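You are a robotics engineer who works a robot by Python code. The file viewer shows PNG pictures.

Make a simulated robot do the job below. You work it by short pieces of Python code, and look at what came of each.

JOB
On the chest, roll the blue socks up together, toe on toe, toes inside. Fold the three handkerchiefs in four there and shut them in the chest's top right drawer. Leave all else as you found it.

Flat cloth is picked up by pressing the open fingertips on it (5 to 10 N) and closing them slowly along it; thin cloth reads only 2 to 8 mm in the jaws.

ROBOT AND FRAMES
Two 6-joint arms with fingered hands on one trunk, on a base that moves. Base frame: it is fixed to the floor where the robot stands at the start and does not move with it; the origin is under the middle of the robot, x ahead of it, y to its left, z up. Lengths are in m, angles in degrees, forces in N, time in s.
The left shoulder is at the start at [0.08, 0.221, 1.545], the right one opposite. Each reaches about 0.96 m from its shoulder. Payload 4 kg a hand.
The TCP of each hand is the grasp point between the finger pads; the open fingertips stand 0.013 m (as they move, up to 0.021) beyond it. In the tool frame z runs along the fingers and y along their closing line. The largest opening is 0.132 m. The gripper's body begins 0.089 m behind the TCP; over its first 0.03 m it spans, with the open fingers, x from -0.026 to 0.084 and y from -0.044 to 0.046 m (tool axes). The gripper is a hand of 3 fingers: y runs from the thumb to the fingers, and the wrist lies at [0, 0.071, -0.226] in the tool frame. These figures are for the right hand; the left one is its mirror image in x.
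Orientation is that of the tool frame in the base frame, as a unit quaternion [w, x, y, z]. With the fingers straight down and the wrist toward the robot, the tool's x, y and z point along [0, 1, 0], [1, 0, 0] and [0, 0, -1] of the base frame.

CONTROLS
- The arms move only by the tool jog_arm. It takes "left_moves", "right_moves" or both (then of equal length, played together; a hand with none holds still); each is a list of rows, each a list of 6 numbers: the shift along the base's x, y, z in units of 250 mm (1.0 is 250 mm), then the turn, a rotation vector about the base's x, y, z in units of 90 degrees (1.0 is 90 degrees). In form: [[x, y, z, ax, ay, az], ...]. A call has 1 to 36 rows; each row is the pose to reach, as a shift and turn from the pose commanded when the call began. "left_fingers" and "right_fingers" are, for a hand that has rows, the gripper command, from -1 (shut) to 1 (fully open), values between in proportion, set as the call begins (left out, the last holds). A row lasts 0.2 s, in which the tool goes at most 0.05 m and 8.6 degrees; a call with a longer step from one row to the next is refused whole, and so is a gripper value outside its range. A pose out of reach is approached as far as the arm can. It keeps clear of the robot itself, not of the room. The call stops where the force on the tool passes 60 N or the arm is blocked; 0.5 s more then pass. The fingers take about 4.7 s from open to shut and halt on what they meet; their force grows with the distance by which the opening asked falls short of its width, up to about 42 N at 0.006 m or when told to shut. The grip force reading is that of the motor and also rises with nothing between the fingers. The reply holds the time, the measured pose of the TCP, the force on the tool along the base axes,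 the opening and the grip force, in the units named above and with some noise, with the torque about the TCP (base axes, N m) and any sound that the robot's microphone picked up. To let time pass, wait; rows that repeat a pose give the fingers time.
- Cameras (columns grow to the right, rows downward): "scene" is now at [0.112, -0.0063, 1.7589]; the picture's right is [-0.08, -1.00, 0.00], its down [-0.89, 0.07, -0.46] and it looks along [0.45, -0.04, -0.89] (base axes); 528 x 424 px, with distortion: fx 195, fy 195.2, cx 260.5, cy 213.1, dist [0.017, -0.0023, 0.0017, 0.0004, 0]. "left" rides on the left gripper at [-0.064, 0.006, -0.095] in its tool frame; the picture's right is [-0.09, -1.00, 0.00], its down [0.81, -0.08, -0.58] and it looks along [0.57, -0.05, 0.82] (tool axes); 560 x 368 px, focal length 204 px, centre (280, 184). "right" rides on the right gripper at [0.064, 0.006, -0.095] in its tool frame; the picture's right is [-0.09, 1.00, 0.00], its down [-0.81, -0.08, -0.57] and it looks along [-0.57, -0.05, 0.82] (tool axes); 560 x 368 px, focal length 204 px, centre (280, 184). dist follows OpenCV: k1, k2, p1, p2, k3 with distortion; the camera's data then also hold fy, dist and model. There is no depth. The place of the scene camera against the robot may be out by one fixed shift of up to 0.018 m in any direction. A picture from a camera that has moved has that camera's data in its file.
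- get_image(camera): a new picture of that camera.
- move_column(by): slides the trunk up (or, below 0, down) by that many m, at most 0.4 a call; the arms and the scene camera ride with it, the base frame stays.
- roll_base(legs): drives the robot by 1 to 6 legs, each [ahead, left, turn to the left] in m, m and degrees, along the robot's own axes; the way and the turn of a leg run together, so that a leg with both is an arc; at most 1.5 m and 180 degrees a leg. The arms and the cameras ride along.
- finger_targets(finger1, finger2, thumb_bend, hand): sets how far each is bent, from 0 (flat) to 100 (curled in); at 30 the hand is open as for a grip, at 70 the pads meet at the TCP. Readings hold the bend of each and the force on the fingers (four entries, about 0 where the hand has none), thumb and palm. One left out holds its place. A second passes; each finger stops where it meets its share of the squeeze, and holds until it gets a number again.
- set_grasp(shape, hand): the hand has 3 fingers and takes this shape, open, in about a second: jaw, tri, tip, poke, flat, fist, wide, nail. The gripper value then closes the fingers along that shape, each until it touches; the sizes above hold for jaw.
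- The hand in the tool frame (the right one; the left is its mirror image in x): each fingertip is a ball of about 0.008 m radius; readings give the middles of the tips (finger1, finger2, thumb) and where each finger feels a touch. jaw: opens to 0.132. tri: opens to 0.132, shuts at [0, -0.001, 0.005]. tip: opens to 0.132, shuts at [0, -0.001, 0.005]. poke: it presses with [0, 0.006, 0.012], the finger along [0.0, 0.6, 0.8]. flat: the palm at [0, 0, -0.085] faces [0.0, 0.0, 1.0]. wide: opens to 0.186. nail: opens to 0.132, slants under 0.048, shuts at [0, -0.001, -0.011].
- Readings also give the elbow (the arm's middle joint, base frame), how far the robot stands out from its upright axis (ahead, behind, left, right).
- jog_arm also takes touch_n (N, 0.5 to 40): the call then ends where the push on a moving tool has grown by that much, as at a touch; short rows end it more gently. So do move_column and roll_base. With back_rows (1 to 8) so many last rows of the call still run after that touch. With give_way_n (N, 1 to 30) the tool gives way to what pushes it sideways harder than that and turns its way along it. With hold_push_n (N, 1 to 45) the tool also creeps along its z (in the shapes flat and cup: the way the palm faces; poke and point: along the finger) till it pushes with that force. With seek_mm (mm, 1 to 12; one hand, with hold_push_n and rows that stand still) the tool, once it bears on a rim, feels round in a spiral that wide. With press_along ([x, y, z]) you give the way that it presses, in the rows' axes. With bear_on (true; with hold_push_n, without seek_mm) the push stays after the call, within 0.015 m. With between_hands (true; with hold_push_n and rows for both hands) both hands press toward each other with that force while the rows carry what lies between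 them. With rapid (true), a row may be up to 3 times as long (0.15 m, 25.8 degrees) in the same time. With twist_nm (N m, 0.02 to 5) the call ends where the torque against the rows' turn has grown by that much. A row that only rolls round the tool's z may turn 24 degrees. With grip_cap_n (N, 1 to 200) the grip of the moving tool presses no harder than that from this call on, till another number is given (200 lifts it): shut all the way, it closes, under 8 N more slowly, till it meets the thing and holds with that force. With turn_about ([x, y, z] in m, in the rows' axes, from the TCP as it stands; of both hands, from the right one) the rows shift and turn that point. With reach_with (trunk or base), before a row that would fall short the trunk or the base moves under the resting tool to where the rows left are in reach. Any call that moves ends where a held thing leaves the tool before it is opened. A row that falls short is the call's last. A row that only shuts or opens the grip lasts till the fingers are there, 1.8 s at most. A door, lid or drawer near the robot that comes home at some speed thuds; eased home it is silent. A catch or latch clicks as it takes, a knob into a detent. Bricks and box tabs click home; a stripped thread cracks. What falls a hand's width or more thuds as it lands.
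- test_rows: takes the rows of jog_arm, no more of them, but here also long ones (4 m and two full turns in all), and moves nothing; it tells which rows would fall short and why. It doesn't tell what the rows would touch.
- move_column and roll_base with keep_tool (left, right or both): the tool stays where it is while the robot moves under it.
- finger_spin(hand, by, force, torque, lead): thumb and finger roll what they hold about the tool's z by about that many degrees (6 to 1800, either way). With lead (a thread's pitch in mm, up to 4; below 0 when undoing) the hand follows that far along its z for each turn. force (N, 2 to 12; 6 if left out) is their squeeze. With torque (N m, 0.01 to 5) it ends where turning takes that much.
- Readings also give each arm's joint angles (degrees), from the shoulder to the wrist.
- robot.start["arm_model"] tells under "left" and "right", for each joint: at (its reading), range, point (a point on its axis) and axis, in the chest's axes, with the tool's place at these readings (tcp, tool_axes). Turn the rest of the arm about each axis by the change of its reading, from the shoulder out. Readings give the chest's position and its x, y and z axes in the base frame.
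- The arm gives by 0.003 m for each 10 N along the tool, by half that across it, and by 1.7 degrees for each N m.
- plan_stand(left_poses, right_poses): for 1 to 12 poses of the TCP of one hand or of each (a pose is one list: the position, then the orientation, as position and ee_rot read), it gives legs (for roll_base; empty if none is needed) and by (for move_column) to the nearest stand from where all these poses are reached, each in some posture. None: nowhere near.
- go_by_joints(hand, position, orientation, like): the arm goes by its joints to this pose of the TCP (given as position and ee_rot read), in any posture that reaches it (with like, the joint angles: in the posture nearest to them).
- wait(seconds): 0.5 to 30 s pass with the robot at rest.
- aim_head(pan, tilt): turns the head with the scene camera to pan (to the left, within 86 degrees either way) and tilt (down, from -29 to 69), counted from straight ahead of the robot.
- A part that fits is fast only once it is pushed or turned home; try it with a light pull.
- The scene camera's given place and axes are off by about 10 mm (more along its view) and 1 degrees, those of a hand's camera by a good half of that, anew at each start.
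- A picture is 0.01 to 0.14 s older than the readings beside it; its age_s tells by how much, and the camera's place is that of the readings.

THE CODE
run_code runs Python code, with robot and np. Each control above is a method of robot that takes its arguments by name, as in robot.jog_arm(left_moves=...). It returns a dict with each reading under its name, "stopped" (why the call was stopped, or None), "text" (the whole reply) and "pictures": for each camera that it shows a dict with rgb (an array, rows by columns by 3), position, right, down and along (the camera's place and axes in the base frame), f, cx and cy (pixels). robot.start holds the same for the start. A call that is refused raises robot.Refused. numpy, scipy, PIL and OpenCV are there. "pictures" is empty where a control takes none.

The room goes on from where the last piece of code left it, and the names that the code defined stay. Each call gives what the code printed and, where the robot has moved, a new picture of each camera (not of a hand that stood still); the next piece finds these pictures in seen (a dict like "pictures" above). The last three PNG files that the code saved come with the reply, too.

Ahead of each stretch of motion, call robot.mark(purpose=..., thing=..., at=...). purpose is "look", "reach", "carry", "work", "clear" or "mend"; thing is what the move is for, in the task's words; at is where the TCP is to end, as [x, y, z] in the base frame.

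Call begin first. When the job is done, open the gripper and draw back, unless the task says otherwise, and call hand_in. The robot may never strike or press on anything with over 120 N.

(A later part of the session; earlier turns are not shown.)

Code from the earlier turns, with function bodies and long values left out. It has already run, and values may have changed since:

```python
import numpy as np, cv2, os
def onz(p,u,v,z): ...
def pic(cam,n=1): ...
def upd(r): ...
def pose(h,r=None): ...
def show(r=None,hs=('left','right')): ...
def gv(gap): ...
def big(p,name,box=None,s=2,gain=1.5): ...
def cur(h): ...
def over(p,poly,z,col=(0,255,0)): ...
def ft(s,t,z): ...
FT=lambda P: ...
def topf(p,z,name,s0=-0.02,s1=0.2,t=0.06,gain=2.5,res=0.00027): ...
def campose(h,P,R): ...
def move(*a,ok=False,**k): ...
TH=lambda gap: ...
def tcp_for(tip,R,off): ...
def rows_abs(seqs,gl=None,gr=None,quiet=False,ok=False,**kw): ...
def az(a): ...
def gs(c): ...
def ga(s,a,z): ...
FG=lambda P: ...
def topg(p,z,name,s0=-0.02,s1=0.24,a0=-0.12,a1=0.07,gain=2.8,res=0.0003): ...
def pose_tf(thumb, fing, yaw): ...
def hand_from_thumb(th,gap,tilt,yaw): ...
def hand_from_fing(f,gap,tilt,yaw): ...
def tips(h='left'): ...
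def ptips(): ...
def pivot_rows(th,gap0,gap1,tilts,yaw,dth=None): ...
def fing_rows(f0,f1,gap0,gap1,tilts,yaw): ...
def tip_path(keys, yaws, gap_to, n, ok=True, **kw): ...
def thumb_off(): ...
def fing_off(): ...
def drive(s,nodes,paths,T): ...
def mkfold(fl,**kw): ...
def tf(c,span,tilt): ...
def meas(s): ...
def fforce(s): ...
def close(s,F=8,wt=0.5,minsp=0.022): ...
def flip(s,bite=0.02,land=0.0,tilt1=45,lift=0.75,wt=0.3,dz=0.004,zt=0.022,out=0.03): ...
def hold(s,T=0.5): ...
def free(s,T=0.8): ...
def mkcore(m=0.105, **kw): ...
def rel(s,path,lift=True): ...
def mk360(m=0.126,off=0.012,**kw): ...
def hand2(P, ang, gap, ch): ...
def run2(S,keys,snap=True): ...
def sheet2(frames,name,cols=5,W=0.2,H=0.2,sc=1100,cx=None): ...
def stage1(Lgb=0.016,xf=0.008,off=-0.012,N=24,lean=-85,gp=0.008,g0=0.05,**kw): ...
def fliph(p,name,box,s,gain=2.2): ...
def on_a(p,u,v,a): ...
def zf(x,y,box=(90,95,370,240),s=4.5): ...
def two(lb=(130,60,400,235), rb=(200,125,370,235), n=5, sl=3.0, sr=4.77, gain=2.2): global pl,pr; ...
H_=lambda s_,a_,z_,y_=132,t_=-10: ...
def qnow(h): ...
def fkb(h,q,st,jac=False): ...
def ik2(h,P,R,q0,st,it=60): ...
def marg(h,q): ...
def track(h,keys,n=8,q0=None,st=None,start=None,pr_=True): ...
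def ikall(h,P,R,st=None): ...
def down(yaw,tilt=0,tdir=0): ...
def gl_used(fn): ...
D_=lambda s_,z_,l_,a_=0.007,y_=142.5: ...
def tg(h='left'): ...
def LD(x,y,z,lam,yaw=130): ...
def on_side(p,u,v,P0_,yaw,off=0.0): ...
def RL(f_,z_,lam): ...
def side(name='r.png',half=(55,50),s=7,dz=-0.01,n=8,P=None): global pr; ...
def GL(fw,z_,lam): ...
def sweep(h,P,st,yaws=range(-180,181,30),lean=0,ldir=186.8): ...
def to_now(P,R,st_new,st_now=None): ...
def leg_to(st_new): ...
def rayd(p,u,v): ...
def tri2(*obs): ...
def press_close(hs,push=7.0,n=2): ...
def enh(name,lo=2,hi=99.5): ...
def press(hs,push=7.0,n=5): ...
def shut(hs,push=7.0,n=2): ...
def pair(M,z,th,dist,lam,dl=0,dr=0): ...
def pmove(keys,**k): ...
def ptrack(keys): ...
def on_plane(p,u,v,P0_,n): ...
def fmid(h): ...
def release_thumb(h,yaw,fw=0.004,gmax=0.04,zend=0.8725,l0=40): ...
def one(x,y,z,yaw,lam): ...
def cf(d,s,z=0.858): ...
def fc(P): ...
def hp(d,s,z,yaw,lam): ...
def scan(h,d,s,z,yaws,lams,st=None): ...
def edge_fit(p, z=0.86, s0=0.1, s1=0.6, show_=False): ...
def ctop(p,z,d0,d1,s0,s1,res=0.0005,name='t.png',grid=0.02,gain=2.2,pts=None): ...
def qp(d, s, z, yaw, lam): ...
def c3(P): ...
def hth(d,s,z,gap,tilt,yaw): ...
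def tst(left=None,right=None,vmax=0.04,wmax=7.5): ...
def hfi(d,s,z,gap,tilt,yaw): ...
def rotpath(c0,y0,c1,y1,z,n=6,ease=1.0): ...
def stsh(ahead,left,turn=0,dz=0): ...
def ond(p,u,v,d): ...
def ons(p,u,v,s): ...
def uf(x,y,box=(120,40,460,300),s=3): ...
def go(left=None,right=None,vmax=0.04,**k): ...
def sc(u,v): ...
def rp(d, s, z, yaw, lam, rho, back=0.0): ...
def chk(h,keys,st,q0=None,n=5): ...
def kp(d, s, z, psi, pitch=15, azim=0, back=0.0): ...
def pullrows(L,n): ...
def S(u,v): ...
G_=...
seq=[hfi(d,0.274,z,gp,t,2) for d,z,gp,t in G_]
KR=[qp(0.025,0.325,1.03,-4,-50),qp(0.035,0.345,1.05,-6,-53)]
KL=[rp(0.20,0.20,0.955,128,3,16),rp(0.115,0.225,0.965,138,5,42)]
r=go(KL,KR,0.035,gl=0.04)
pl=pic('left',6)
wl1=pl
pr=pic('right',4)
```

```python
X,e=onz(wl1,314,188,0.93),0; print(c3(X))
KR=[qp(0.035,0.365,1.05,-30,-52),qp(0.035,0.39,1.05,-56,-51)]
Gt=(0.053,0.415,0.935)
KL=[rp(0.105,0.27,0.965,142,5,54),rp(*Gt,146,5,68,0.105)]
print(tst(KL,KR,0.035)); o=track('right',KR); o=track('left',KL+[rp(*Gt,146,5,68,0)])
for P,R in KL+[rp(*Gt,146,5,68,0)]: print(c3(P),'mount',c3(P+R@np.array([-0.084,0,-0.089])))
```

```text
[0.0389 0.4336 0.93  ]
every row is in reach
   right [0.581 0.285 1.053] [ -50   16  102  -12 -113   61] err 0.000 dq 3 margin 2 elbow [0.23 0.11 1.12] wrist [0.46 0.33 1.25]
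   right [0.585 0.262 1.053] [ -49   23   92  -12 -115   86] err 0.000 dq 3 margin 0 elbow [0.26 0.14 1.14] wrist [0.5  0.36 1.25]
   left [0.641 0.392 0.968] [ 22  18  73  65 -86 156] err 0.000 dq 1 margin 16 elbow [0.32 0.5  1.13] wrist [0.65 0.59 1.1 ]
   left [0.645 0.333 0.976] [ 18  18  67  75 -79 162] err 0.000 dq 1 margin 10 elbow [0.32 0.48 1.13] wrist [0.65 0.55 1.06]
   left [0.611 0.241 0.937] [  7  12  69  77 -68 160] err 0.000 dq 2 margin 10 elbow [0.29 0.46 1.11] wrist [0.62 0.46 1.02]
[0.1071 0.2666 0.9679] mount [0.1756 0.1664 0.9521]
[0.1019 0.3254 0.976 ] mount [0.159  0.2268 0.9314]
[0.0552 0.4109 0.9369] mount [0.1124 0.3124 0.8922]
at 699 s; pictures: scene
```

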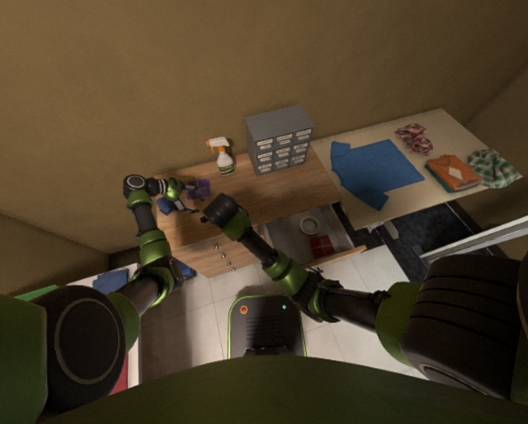

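```python
KR=[qp(0.035,0.365,1.05,-30,-54),qp(0.035,0.39,1.05,-56,-54)]
KL=[rp(0.105,0.268,0.958,142,5,54),rp(0.10,0.318,0.945,146,5,68)]
r=go(KL,KR,0.03,gl=0.05)
upd(robot.wait(seconds=0.8))
pl=pic('left',8); wl2=pl; fliph(pl,'l.png',(180,100,400,330),4.4,2.4)
```

```text
t 701.8 stopped None stand [0.0677, 0.2393, -5.9] 1.4703
  left [0.6438 0.3441 0.9475] yaw 159 z [-0.32 -0.87 -0.37] F [-1.7, -0.3, -1.9] gap 0.049 gf 0.0 ff [0.0, 0.0, 0.1, 0.1, 0.0, 0.0] q [19.1, 19.0, 0.0, 60.9, 76.2, -79.3, 156.2]
  right [0.5846 0.2627 1.0533] yaw -48 z [ 0.55 -0.6  -0.59] F [-0.3, 1.0, -0.5] gap 0.0 gf 19.7 ff [0.0, 0.1, 0.1, 0.1, 0.0, 0.0] q [-50.3, 22.0, 0.0, 92.5, -15.4, -114.0, 85.8]
at 703 s; pictures: scene, right, left, l.png
```

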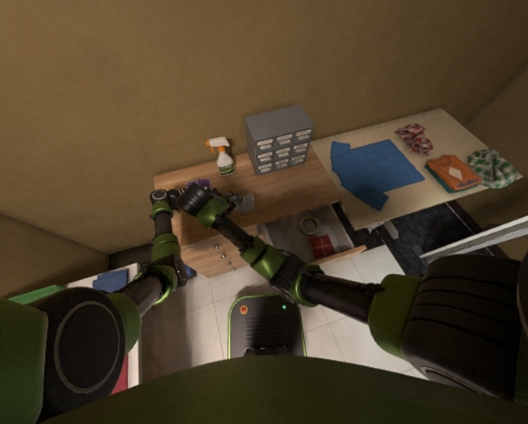

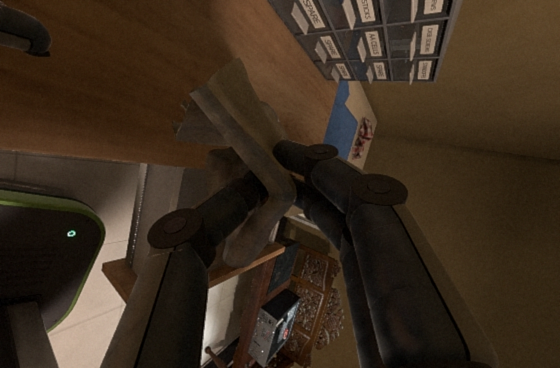

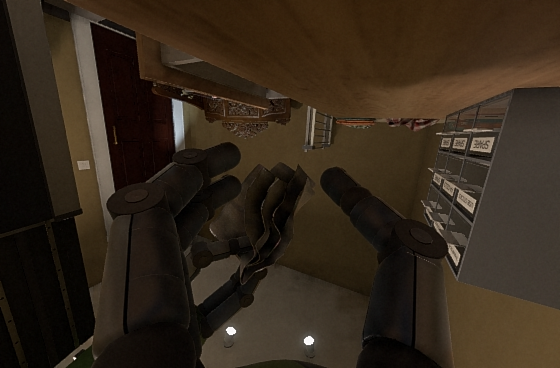

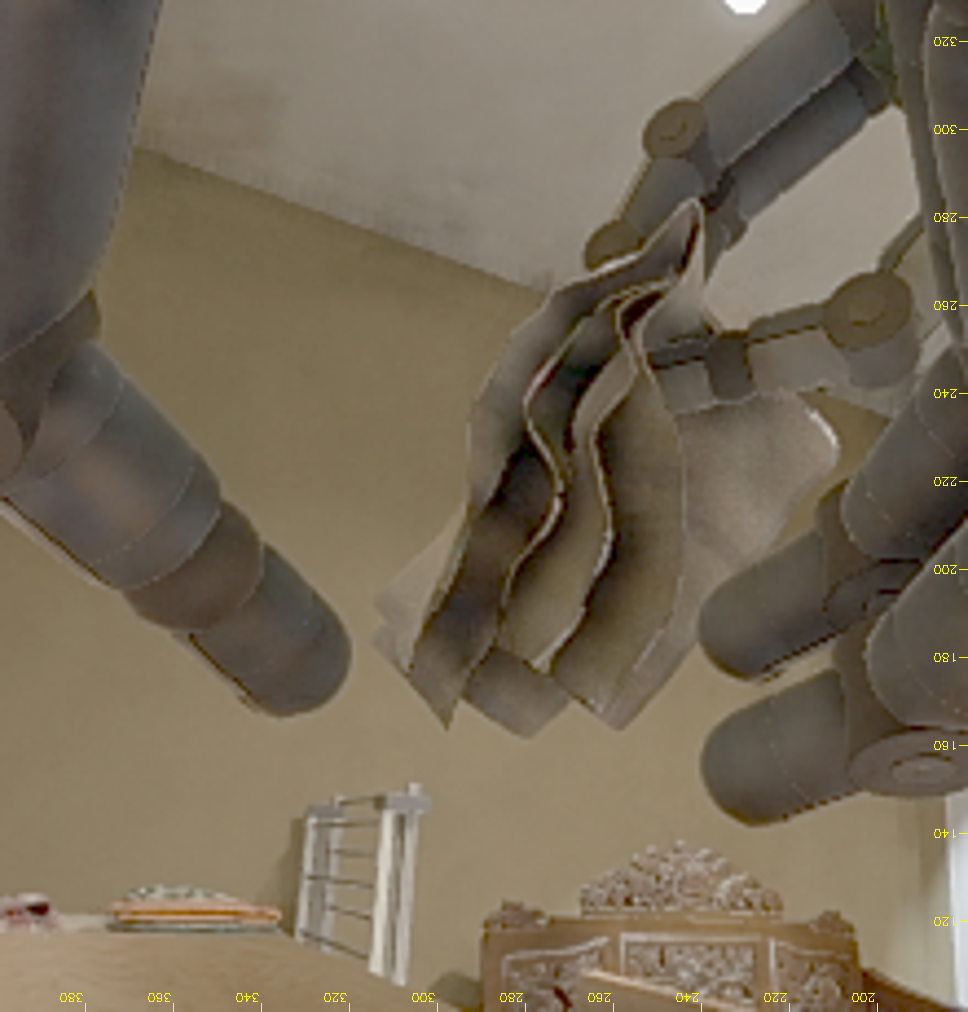

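```python
pl=pic('left',20); wl2=pl; fliph(pl,'l.png',(225,150,325,290),7.5,2.2); enh('l.png',0.5,99.8)
pr=pic('right',12); wr2=pr; big(pr,'r.png',(165,50,305,190),7,2.2); enh('r.png',0.5,99.9)
print(c3(pl['position']),c3(pr['position']))
```

```text
[0.1523 0.2127 0.924 ] [0.0434 0.2891 1.1135]
at 703 s; pictures: l.png, r.png
```

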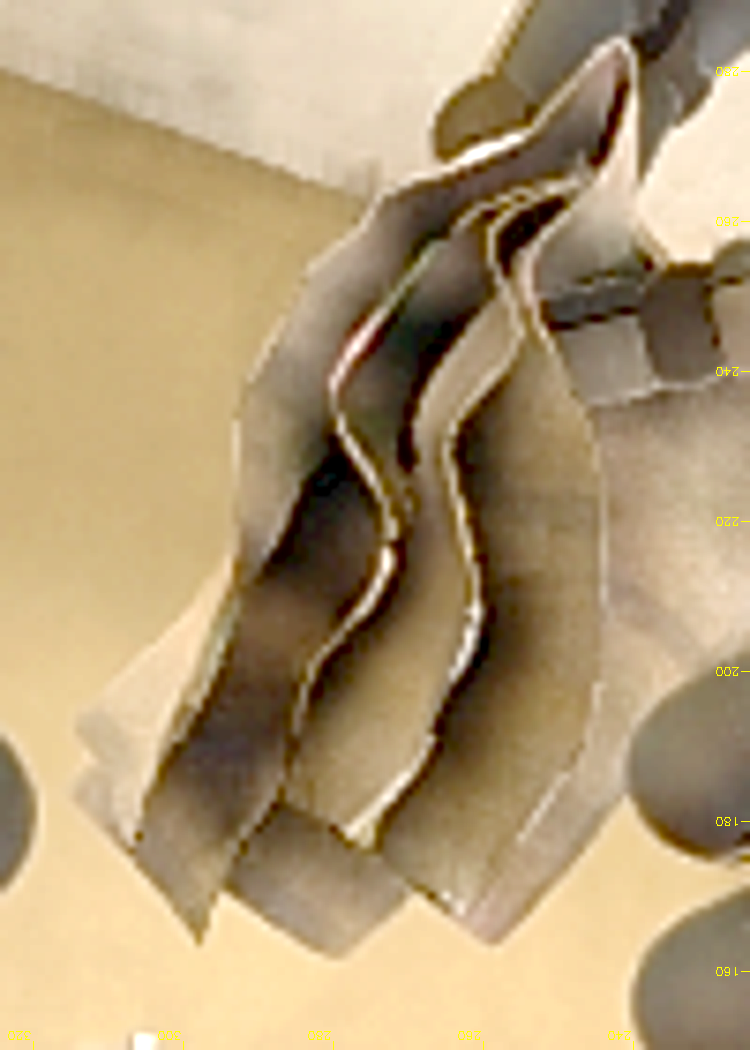

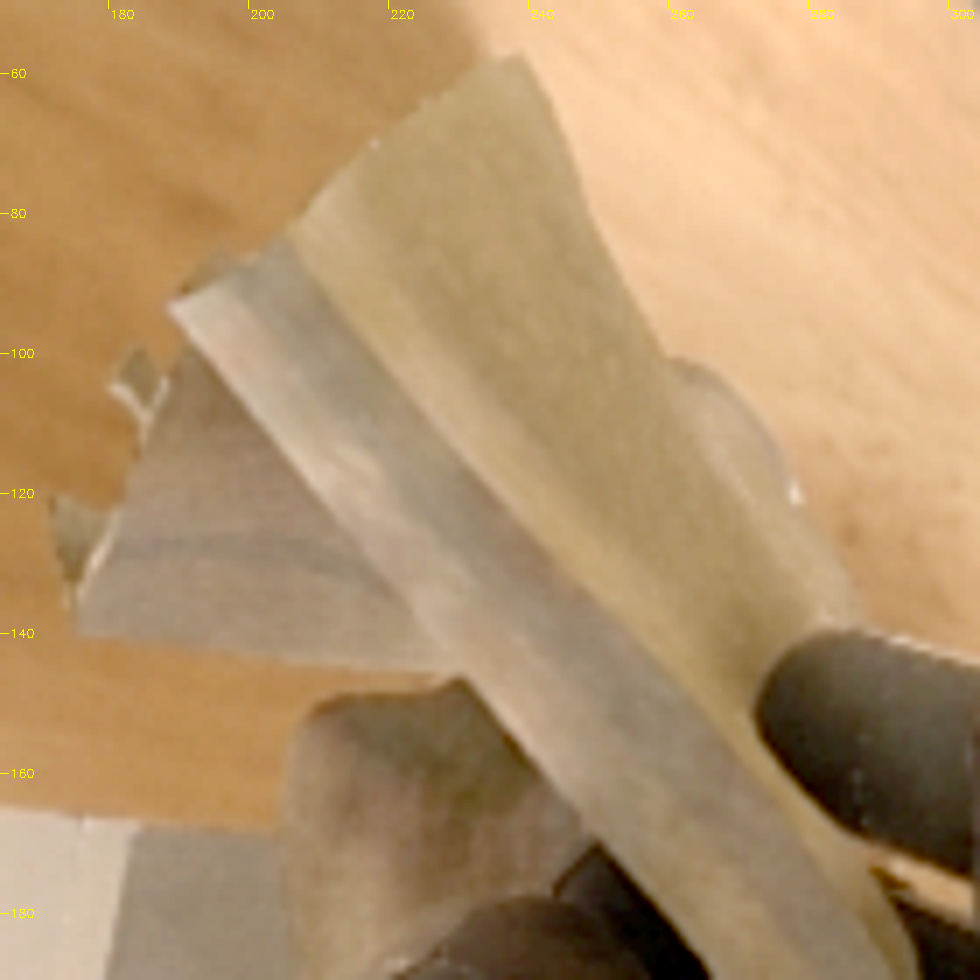

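```python
import linecache
wl3=pic('left',6); wr3=pic('right',6); ws3=pic('scene',6)
big(wl3,'a.png',None,2,1.8); big(wr3,'b.png',None,2,1.8); big(ws3,'c.png',(130,100,400,330),4,1.8)
show()
```

```text
t 702.6 stopped None stand [0.0677, 0.2393, -5.9] 1.4703
  left [0.6441 0.3442 0.9473] yaw 159 z [-0.32 -0.87 -0.37] F [-2.1, -0.4, -2.0] gap 0.049 gf 0.0 ff [0.0, 0.0, 0.1, 0.0, 0.0, 0.1] q [19.1, 19.0, 0.0, 60.9, 76.2, -79.3, 156.2]
  right [0.5846 0.2627 1.0531] yaw -48 z [ 0.55 -0.59 -0.59] F [-0.1, 0.6, -0.5] gap 0.0 gf 19.9 ff [0.0, 0.0, 0.1, 0.1, 0.0, 0.1] q [-50.2, 21.9, 0.0, 92.7, -15.2, -113.9, 85.8]
at 703 s; pictures: a.png, b.png, c.png
```

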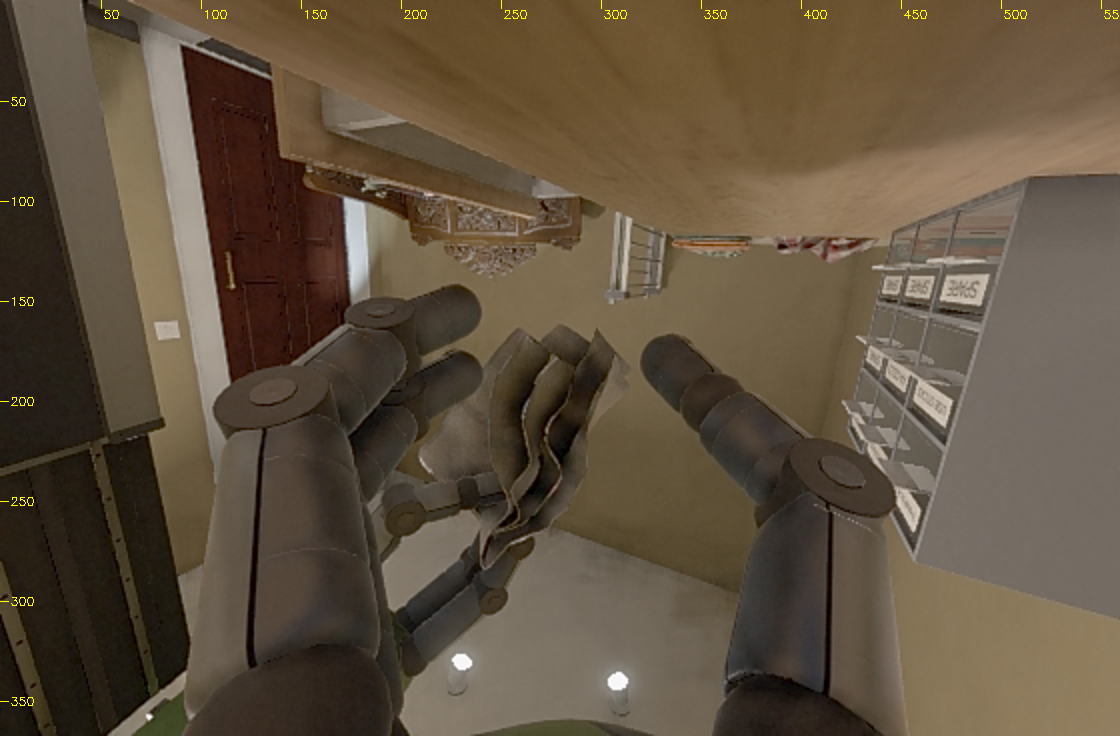

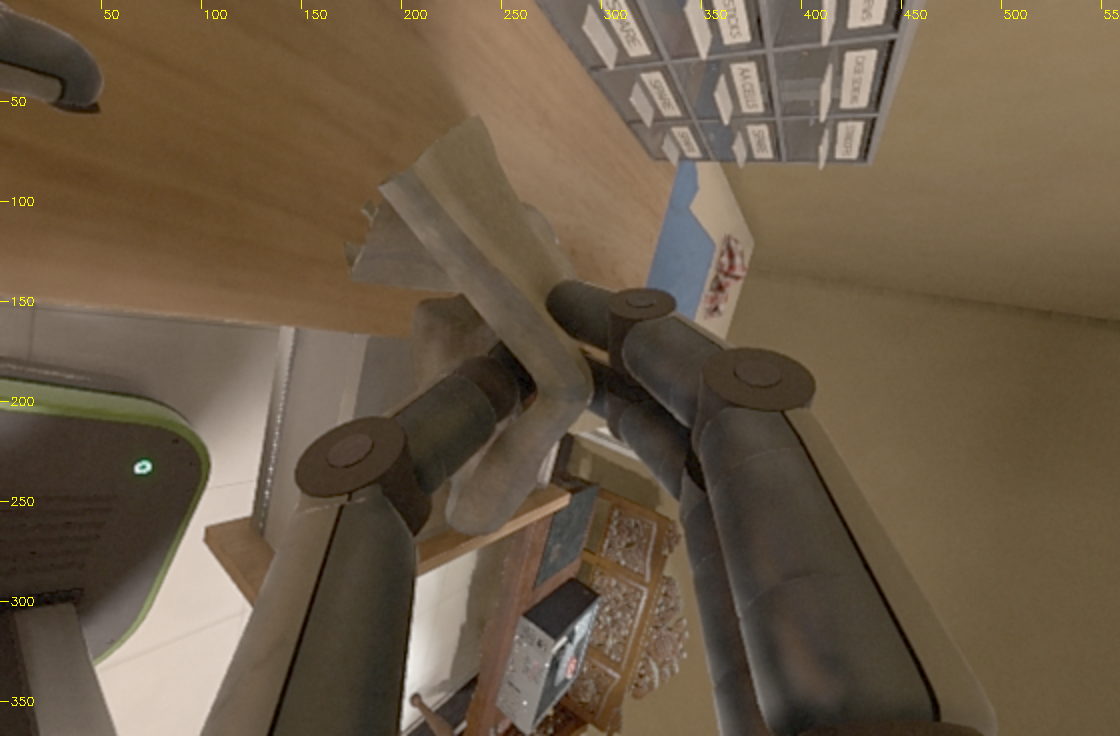

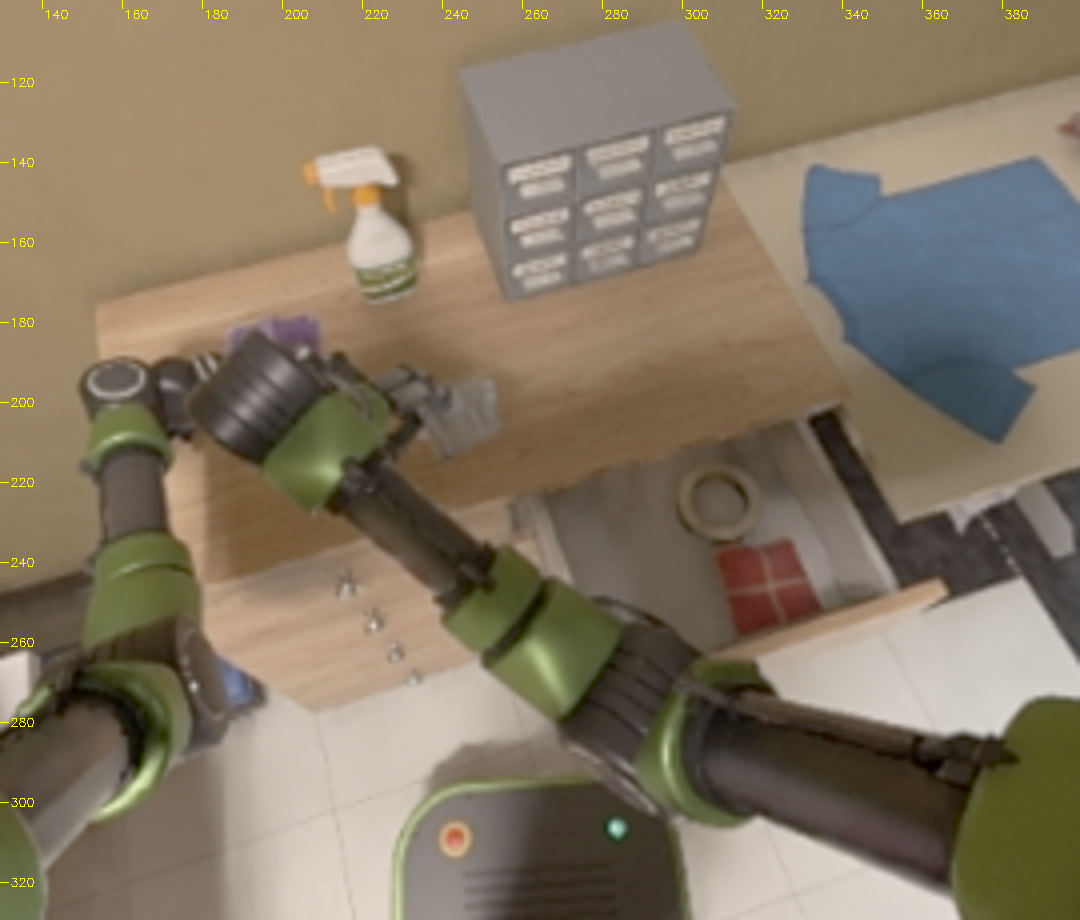

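```python
big(wl3,'a.png',(200,145,330,295),7,2.0); enh('a.png')
big(wr3,'b.png',(160,45,310,195),7,2.0); enh('b.png')
for p in (wl3,wr3): print(c3(np.array(p['position'])))
print(c3(pose('right')[0]), [c3(t) for t in tips('right')])
# epipolar check
L={'c1':(313,184),'c1b':(306,177),'c2':(298,164),'c3':(277,177),'c4':(259,164),'tip':(280,162),'far':(209,229)}
Rr={'a':(237,58),'b':(189,92),'c':(183,101),'d':(172,121),'e':(176,140),'f':(207,152),'g':(261,101)}
for k,(u,v) in L.items():
    for m,(u2,v2) in Rr.items():
        X,e=tri2((wl3,u,v),(wr3,u2,v2))
        if max(e)<0.004: print(k,m,c3(X),e)
```

```text
[0.1523 0.2127 0.924 ]
[0.0434 0.2891 1.1135]
[0.0322 0.386  1.0531] [array([0.047 , 0.3869, 1.0536]), array([0.0274, 0.3998, 1.0533]), array([0.0329, 0.3859, 1.0452])]
c1 g [0.0876 0.4348 0.9772] [0.0034, 0.0034]
c2 b [0.0801 0.3868 0.9471] [0.0032, 0.0032]
c3 b [0.0714 0.3752 0.9615] [0.003, 0.003]
c3 c [0.0674 0.375  0.9603] [0.0009, 0.0009]
c4 d [0.0501 0.374  0.9507] [0.0007, 0.0007]
c4 e [0.0401 0.3821 0.9513] [0.0035, 0.0035]
c4 f [0.0314 0.4054 0.9561] [0.002, 0.002]
tip c [0.0681 0.3813 0.9476] [0.0005, 0.0005]
at 703 s; pictures: a.png, b.png
```

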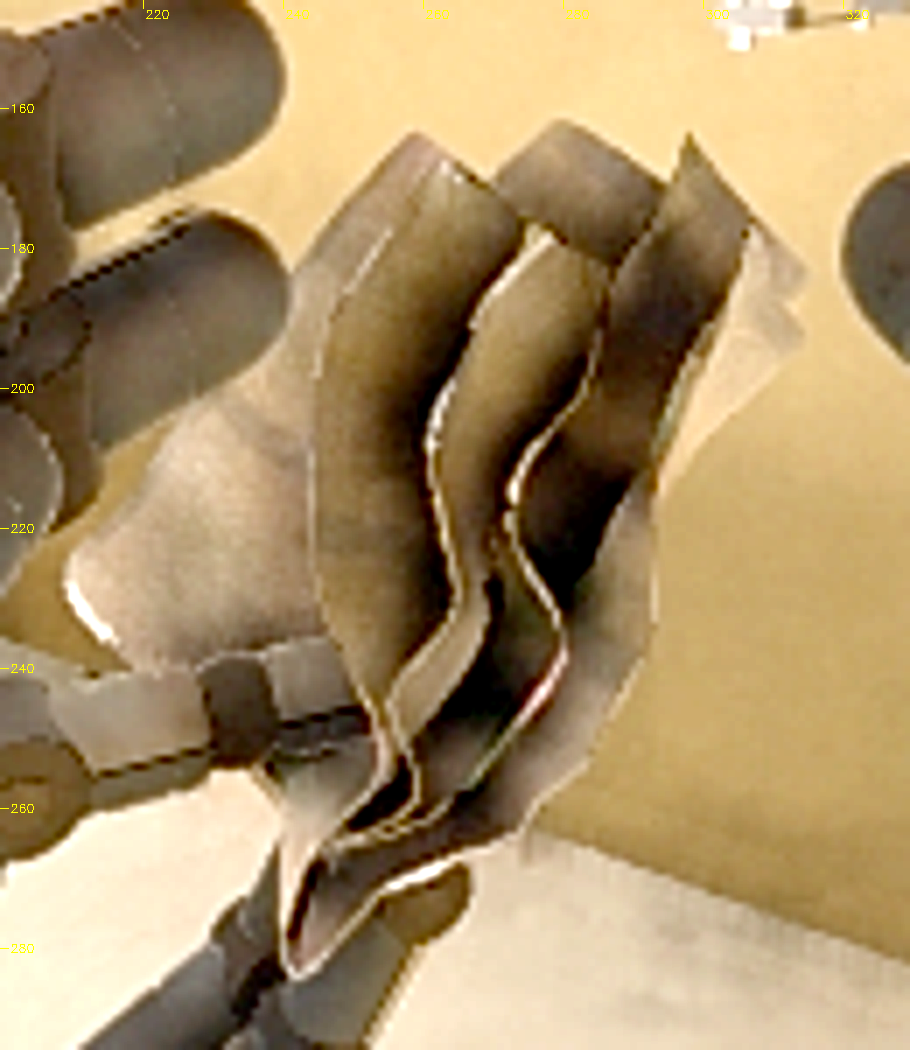

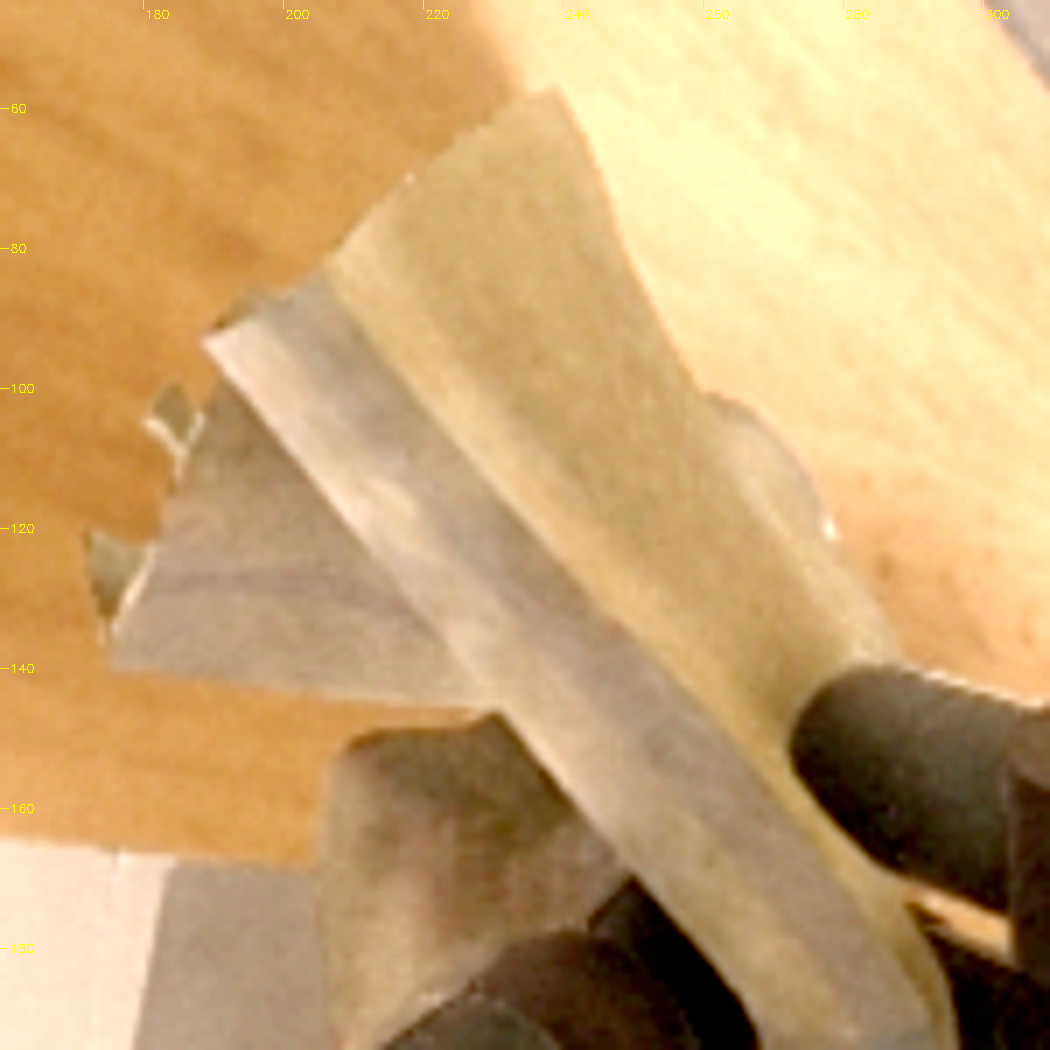

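```python
ks=sorted([k for k in linecache.cache if k.startswith('code')],key=lambda k:int(k[4:]))
print(ks[-5:])
out=''
for k in ks[-48:-3]:
    src=''.join(linecache.cache[k][2])
    if 'robot.mark' in src:
        L=[l for l in src.split('\n') if any(w in l for w in ('mark(','go(','move(','rows_abs','press(','still(','hp(','qp(','kp(')) and 'ctop' not in l]
        out+='## '+k+'\n'+'\n'.join(l[:260] for l in L)+'\n'
print(out[:15000])
```

```text
['code317', 'code318', 'code319', 'code320', 'code321']
## code278
robot.mark(purpose='reach',thing='top right drawer',at=[float(v) for v in cf(0.0,0.667,0.751)])
## code280
KR=[hp(0.07,0.57,0.965,120,0),hp(-0.02,0.625,0.94,72,-12),hp(-0.075,0.655,0.87,35,-32),kp(-0.085,0.667,0.80,195,32),kp(-0.06,0.667,0.756,180,8)]
KL=[hp(0.10,0.27,0.955,107,10),hp(0.12,0.31,0.95,105,6),hp(0.14,0.35,0.935,103,2),hp(0.145,0.360,0.905,102,0),hp(0.145,0.360,0.883,102,0)]
robot.mark(purpose='reach',thing='top right drawer (knob) and red handkerchief',at=[float(v) for v in KR[-1][0]])
r=go(KL,KR,0.045,wmax=8.2,gl=0.068,gr=0.06)
## code282
press(['left'],4.5,3); zc=cur('left')[0][2]
KL=[hp(0.10,0.352,zc,108,0),hp(0.050,0.345,zc,114,0)]
KR=[kp(-0.03,0.668,0.751,179,6),kp(-0.001,0.668,0.749,178,4)]
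robot.mark(purpose='reach',thing='top right drawer (knob); red handkerchief slid to the edge',at=[float(v) for v in KR[-1][0]])
r=go(KL,KR,0.014)
## code285
robot.mark(purpose='work',thing='top right drawer (open)',at=[float(v) for v in sq[-1][0]])
r=rows_abs({'right':sq},give_way_n=8,ok=True); CMD.pop('right',None)
## code290
robot.mark(purpose='work',thing='top right drawer (open)',at=[float(v) for v in sq[-1][0]])
r=rows_abs({'right':sq},ok=True); assert not r['stopped'] and r['right_wrist_force'][0]<20
robot.mark(purpose='clear',thing='top right drawer (knob)',at=[float(v) for v in K[4][0]])
r=still(['right'],n=6,gr=0.055); assert r['right_finger_gap']>0.045
KL=[hp(0.05,0.345,0.90,114,0),hp(0.055,0.33,0.935,114,0),hp(0.075,0.26,0.95,112,0),hp(0.09,0.19,0.945,110,0),hp(0.098,0.145,0.93,108,0)]
r=go(KL,K[:5],0.048,wmax=8.2)
## code292
K=[kp(-0.075,0.435,0.897,180,31,0),kp(-0.052,0.352,0.873,180,22,0),kp(-0.034,0.349,0.867,180,20,0)]
robot.mark(purpose='reach',thing='red handkerchief (folded)',at=[float(v) for v in kp(-0.006,0.349,0.866,180,20)[0]])
r=go(None,K,0.04,gr=0.04)
## code296
KR=[qp(-0.007,0.349,0.888,0,-66),qp(0.002,0.36,0.945,-3,-53),qp(-0.02,0.43,0.982,-16,-47),qp(-0.095,0.62,0.972,-58,-42),qp(-0.145,0.745,0.925,-86,-35),qp(-0.155,0.77,0.84,-90,-29)]
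KL=[hp(0.097,0.144,0.925,108,0),hp(0.096,0.142,0.915,108,0),hp(0.095,0.14,0.905,108,0),hp(0.094,0.139,0.895,108,0),hp(0.094,0.139,0.888,108,0),hp(0.094,0.139,0.883,108,0)]
robot.mark(purpose='carry',thing='red handkerchief (into the drawer)',at=[float(v) for v in qp(-0.165,0.725,0.72,-90,-32)[0]])
r=go(KL,KR,0.036)
## code300
robot.mark(purpose='clear',thing='red handkerchief',at=[float(v) for v in qp(-0.16,0.66,0.80,-90,-30)[0]])
r=rows_abs({'right':seq},gr=0.022)
## code303
K=[hp(-0.141,0.708,0.775,-90,-12),hp(-0.14,0.72,0.735,-90,-2),hp(-0.14,0.72,0.713,-90,0)]
K2=[hp(-0.152,0.732,0.707,-90,0),hp(-0.165,0.745,0.707,-90,0)]
robot.mark(purpose='mend',thing='red handkerchief (smooth it in the drawer)',at=[float(v) for v in K2[-1][0]])
r=go(None,K,0.025,gr=0.066,quiet=True)
press(['right'],4.0,3); print([c3(t) for t in tips('right')]); zc=cur('right')[0][2]
K2=[hp(-0.152,0.732,zc,-90,0),hp(-0.165,0.745,zc,-90,0)]
r=go(None,K2,0.01)
## code304
K=[hp(-0.165,0.743,0.745,-90,-3),hp(-0.155,0.715,0.81,-86,-20)]
robot.mark(purpose='clear',thing='red handkerchief',at=[float(v) for v in K[-1][0]])
r=go(None,K,0.035)
## code306
robot.mark(purpose='carry',thing='white handkerchief (slide to the edge)',at=[float(v) for v in cf(0.05,0.27,0.877)])
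press(['left'],4.5,3); zc=cur('left')[0][2]
KL=[hp(0.09,0.18,zc,108,0),hp(0.075,0.23,zc,108,0),hp(0.05,0.27,zc,108,0)]
KR=[hp(-0.14,0.67,0.885,-72,-35),hp(-0.12,0.58,0.915,-42,-46),kp(-0.09,0.47,0.905,186,36,-6)]
r=go(KL,KR,0.025,gr=0.04)
## code307
KL=[hp(0.052,0.268,0.915,108,0),hp(0.14,0.235,0.945,114,0),hp(0.26,0.208,0.935,120,0),hp(0.28,0.205,0.925,121,0)]
KR=[kp(-0.085,0.42,0.90,184,33,-4),kp(-0.075,0.33,0.885,181,27,0),kp(-0.052,0.277,0.872,180,22,2),kp(-0.034,0.274,0.867,180,20,2)]
robot.mark(purpose='reach',thing='white handkerchief (folded)',at=[float(v) for v in kp(-0.009,0.274,0.864,180,20)[0]])
r=go(KL,KR,0.035)
## code311
robot.mark(purpose='mend',thing='white handkerchief (draw the fold out)',at=[float(v) for v in hfi(0.002,0.274,0.871,0.04,61,2)[0]])
r=rows_abs({'right':seq},quiet=True)
r=still(['right'],n=3,hold_push_n=4.5,press_along=[0,0,-1]); print([c3(t) for t in tips('right')])
r=rows_abs({'right':[(P-az(CA)*x,R) for x in (0.003,0.007,0.011,0.014)]},hold_push_n=4.0,press_along=[0,0,-1])
## code312
robot.mark(purpose='reach',thing='white handkerchief (folded)',at=[float(v) for v in seq[-1][0]])
r=rows_abs({'right':seq},gr=0.0); print([c3(t) for t in tips('right')])
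KR=[qp(-0.007,0.274,0.889,2,-66),qp(0.008,0.28,0.945,1,-53),qp(0.015,0.30,0.995,-2,-44)]
robot.mark(purpose='carry',thing='white handkerchief (into the drawer)',at=[float(v) for v in qp(-0.10,0.61,0.73,-90,25)[0]])
r=go(None,KR,0.03)
## code314
robot.mark(purpose='mend',thing='white handkerchief (turned-back corner)',at=[float(v) for v in cf(0.06,0.34,0.935)])
r=go(KL,KR,0.035,gl=0.04)
at 703 s; pictures: none, as the robot has not moved
```

```python
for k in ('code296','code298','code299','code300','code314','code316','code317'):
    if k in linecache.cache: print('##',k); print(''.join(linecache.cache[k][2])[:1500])
KR=[qp(0.0,0.45,1.03,-62,-46),qp(-0.07,0.53,0.99,-76,-30),qp(-0.11,0.555,0.92,-88,-10),qp(-0.11,0.555,0.85,-90,8),qp(-0.11,0.56,0.815,-90,14),qp(-0.11,0.585,0.79,-90,20),qp(-0.11,0.615,0.755,-90,25),qp(-0.11,0.63,0.725,-90,27)]
o=track('right',KR)
print(tst(None,KR))
```

```text
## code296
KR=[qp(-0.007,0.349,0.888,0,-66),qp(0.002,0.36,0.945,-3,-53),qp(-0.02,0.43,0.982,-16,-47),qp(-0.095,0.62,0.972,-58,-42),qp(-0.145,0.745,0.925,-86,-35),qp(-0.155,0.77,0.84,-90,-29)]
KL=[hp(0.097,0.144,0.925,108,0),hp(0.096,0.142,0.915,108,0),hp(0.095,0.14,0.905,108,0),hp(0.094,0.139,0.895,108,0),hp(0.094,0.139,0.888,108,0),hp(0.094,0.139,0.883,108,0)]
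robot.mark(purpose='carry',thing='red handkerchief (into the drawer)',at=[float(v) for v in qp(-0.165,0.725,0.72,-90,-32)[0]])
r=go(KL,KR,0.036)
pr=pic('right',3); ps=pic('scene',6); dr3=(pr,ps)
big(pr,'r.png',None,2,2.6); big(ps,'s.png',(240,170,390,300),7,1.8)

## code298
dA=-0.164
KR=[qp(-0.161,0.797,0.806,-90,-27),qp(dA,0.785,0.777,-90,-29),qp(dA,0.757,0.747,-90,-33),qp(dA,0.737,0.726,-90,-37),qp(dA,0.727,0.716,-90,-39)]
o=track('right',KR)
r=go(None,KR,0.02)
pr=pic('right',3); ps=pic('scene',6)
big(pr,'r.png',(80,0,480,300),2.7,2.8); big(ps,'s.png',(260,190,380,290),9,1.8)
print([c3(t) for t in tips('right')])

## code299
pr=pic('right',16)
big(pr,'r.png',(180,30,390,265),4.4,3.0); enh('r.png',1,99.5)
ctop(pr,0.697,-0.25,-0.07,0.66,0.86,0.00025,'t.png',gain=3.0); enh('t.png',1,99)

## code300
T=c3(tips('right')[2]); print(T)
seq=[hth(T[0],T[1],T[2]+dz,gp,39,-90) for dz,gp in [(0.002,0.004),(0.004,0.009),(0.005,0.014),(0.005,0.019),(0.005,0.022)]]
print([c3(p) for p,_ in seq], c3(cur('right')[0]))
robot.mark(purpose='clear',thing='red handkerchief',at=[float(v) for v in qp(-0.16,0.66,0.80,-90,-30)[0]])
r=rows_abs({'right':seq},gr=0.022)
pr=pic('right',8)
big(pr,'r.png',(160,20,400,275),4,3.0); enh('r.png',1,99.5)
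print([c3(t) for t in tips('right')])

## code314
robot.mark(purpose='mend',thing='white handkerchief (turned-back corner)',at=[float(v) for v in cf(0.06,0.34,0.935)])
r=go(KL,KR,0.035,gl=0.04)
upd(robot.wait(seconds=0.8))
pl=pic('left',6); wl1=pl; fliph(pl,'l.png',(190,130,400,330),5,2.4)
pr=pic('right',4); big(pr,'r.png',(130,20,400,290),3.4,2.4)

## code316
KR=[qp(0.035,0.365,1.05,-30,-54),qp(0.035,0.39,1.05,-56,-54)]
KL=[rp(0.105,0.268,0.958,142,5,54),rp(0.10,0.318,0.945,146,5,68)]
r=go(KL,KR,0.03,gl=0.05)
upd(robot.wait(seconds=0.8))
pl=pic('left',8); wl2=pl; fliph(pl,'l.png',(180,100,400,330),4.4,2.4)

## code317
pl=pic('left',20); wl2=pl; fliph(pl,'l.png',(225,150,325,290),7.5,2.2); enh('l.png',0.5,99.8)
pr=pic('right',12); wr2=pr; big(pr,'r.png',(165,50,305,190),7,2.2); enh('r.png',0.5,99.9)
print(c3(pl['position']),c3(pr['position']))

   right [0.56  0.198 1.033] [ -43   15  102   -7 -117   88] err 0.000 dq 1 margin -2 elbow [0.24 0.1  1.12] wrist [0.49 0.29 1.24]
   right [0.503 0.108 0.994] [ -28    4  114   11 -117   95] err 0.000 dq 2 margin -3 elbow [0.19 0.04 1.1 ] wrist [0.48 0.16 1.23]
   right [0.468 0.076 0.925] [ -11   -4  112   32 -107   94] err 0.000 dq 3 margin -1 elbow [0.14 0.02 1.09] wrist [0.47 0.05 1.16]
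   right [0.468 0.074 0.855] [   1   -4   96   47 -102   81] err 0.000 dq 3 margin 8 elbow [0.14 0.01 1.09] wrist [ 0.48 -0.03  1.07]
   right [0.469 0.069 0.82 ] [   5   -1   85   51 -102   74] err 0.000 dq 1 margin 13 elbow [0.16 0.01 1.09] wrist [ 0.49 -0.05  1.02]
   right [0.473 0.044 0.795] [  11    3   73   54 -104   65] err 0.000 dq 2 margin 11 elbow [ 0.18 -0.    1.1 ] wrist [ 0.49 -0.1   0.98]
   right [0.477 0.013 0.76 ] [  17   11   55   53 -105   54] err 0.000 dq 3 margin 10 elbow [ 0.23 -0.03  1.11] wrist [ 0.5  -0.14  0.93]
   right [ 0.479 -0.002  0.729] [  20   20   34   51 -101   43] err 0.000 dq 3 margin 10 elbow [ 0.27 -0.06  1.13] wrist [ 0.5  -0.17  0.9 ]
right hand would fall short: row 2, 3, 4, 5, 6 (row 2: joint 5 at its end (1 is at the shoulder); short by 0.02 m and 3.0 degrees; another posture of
at 703 s; pictures: scene
```

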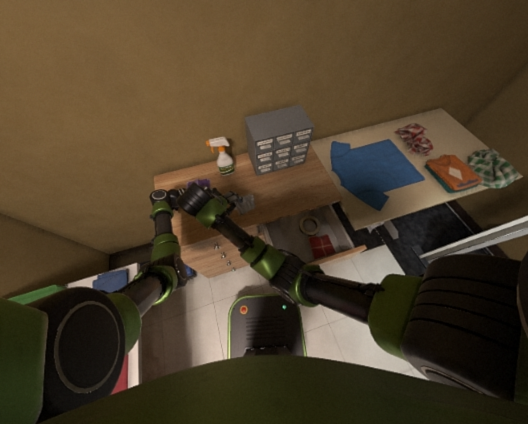

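```python
KR=[qp(0.005,0.44,1.02,-58,-53),qp(-0.07,0.52,0.98,-72,-39),qp(-0.11,0.555,0.915,-87,-16),qp(-0.11,0.555,0.85,-90,6)]
KL=[rp(0.112,0.27,0.958,142,5,54),rp(0.18,0.228,0.962,132,3,30),rp(0.255,0.208,0.945,123,1,9),hp(0.28,0.205,0.925,119,0)]
o=track('right',KR); o=track('left',KL)
t=tst(KL,KR,0.03); print(t)
if 'short' not in t:
    robot.mark(purpose='carry',thing='white handkerchief (into the drawer)',at=[float(v) for v in qp(-0.11,0.63,0.725,-90,27)[0]])
    r=go(KL,KR,0.03,gl=0.068)
    pr=pic('right',8); pl=pic('left',6); ps=pic('scene',6); wd1=(pr,pl,ps)
    big(pr,'r.png',None,2,2.6); ctop(pl,0.865,0.17,0.39,0.10,0.33,0.0003,'t.png'); big(ps,'s.png',(160,150,380,300),5,1.8)
```

```text
right [0.563 0.208 1.023] [ -47   14   99  -14 -113   85] err 0.000 dq 1 margin 1 elbow [0.22 0.1  1.12] wrist [0.47 0.31 1.22]
   right [0.501 0.118 0.984] [ -34    2  112    1 -114   93] err 0.000 dq 2 margin 1 elbow [0.18 0.04 1.1 ] wrist [0.46 0.2  1.2 ]
   right [0.468 0.076 0.92 ] [ -15   -5  111   25 -106   95] err 0.000 dq 3 margin 2 elbow [0.14 0.02 1.09] wrist [0.47 0.07 1.16]
   right [0.468 0.074 0.855] [  -1   -4   97   46 -102   82] err 0.000 dq 3 margin 10 elbow [0.14 0.01 1.09] wrist [ 0.48 -0.02  1.07]
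   left [0.648 0.393 0.961] [ 22  20  70  65 -85 155] err 0.000 dq 2 margin 16 elbow [0.33 0.5  1.13] wrist [0.66 0.59 1.09]
   left [0.709 0.442 0.966] [ 19  29  67  50 -87 141] err 0.000 dq 2 margin 19 elbow [0.38 0.5  1.16] wrist [0.72 0.58 1.16]
   left [0.78  0.472 0.95 ] [ 15  35  58  39 -79 123] err 0.000 dq 2 margin 29 elbow [0.42 0.49 1.19] wrist [0.76 0.55 1.17]
   left [0.804 0.478 0.925] [ 14  36  54  36 -71 113] err 0.000 dq 1 margin 37 elbow [0.42 0.49 1.19] wrist [0.76 0.53 1.15]
every row is in reach
t 707.1 stopped None stand [0.0677, 0.2393, -5.9] 1.4703
  left [0.8043 0.4768 0.9255] yaw 127 z [ 0. -0. -1.] F [-0.3, 0.0, 0.1] gap 0.0675 gf 0.1 ff [0.1, 0.0, 0.0, 0.0, 0.0, 0.0] q [13.7, 35.7, 0.0, 54.8, 36.4, -71.9, 113.5]
  right [0.4686 0.0743 0.8544] yaw -82 z [-0.01  0.11 -0.99] F [-0.1, -0.1, 0.2] gap 0.0 gf 20.2 ff [0.1, 0.0, 0.0, 0.1, 0.0, 0.1] q [-0.6, -4.4, 0.0, 97.2, 45.7, -101.4, 82.4]
at 707 s; pictures: scene, right, left, r.png, t.png, s.png
```

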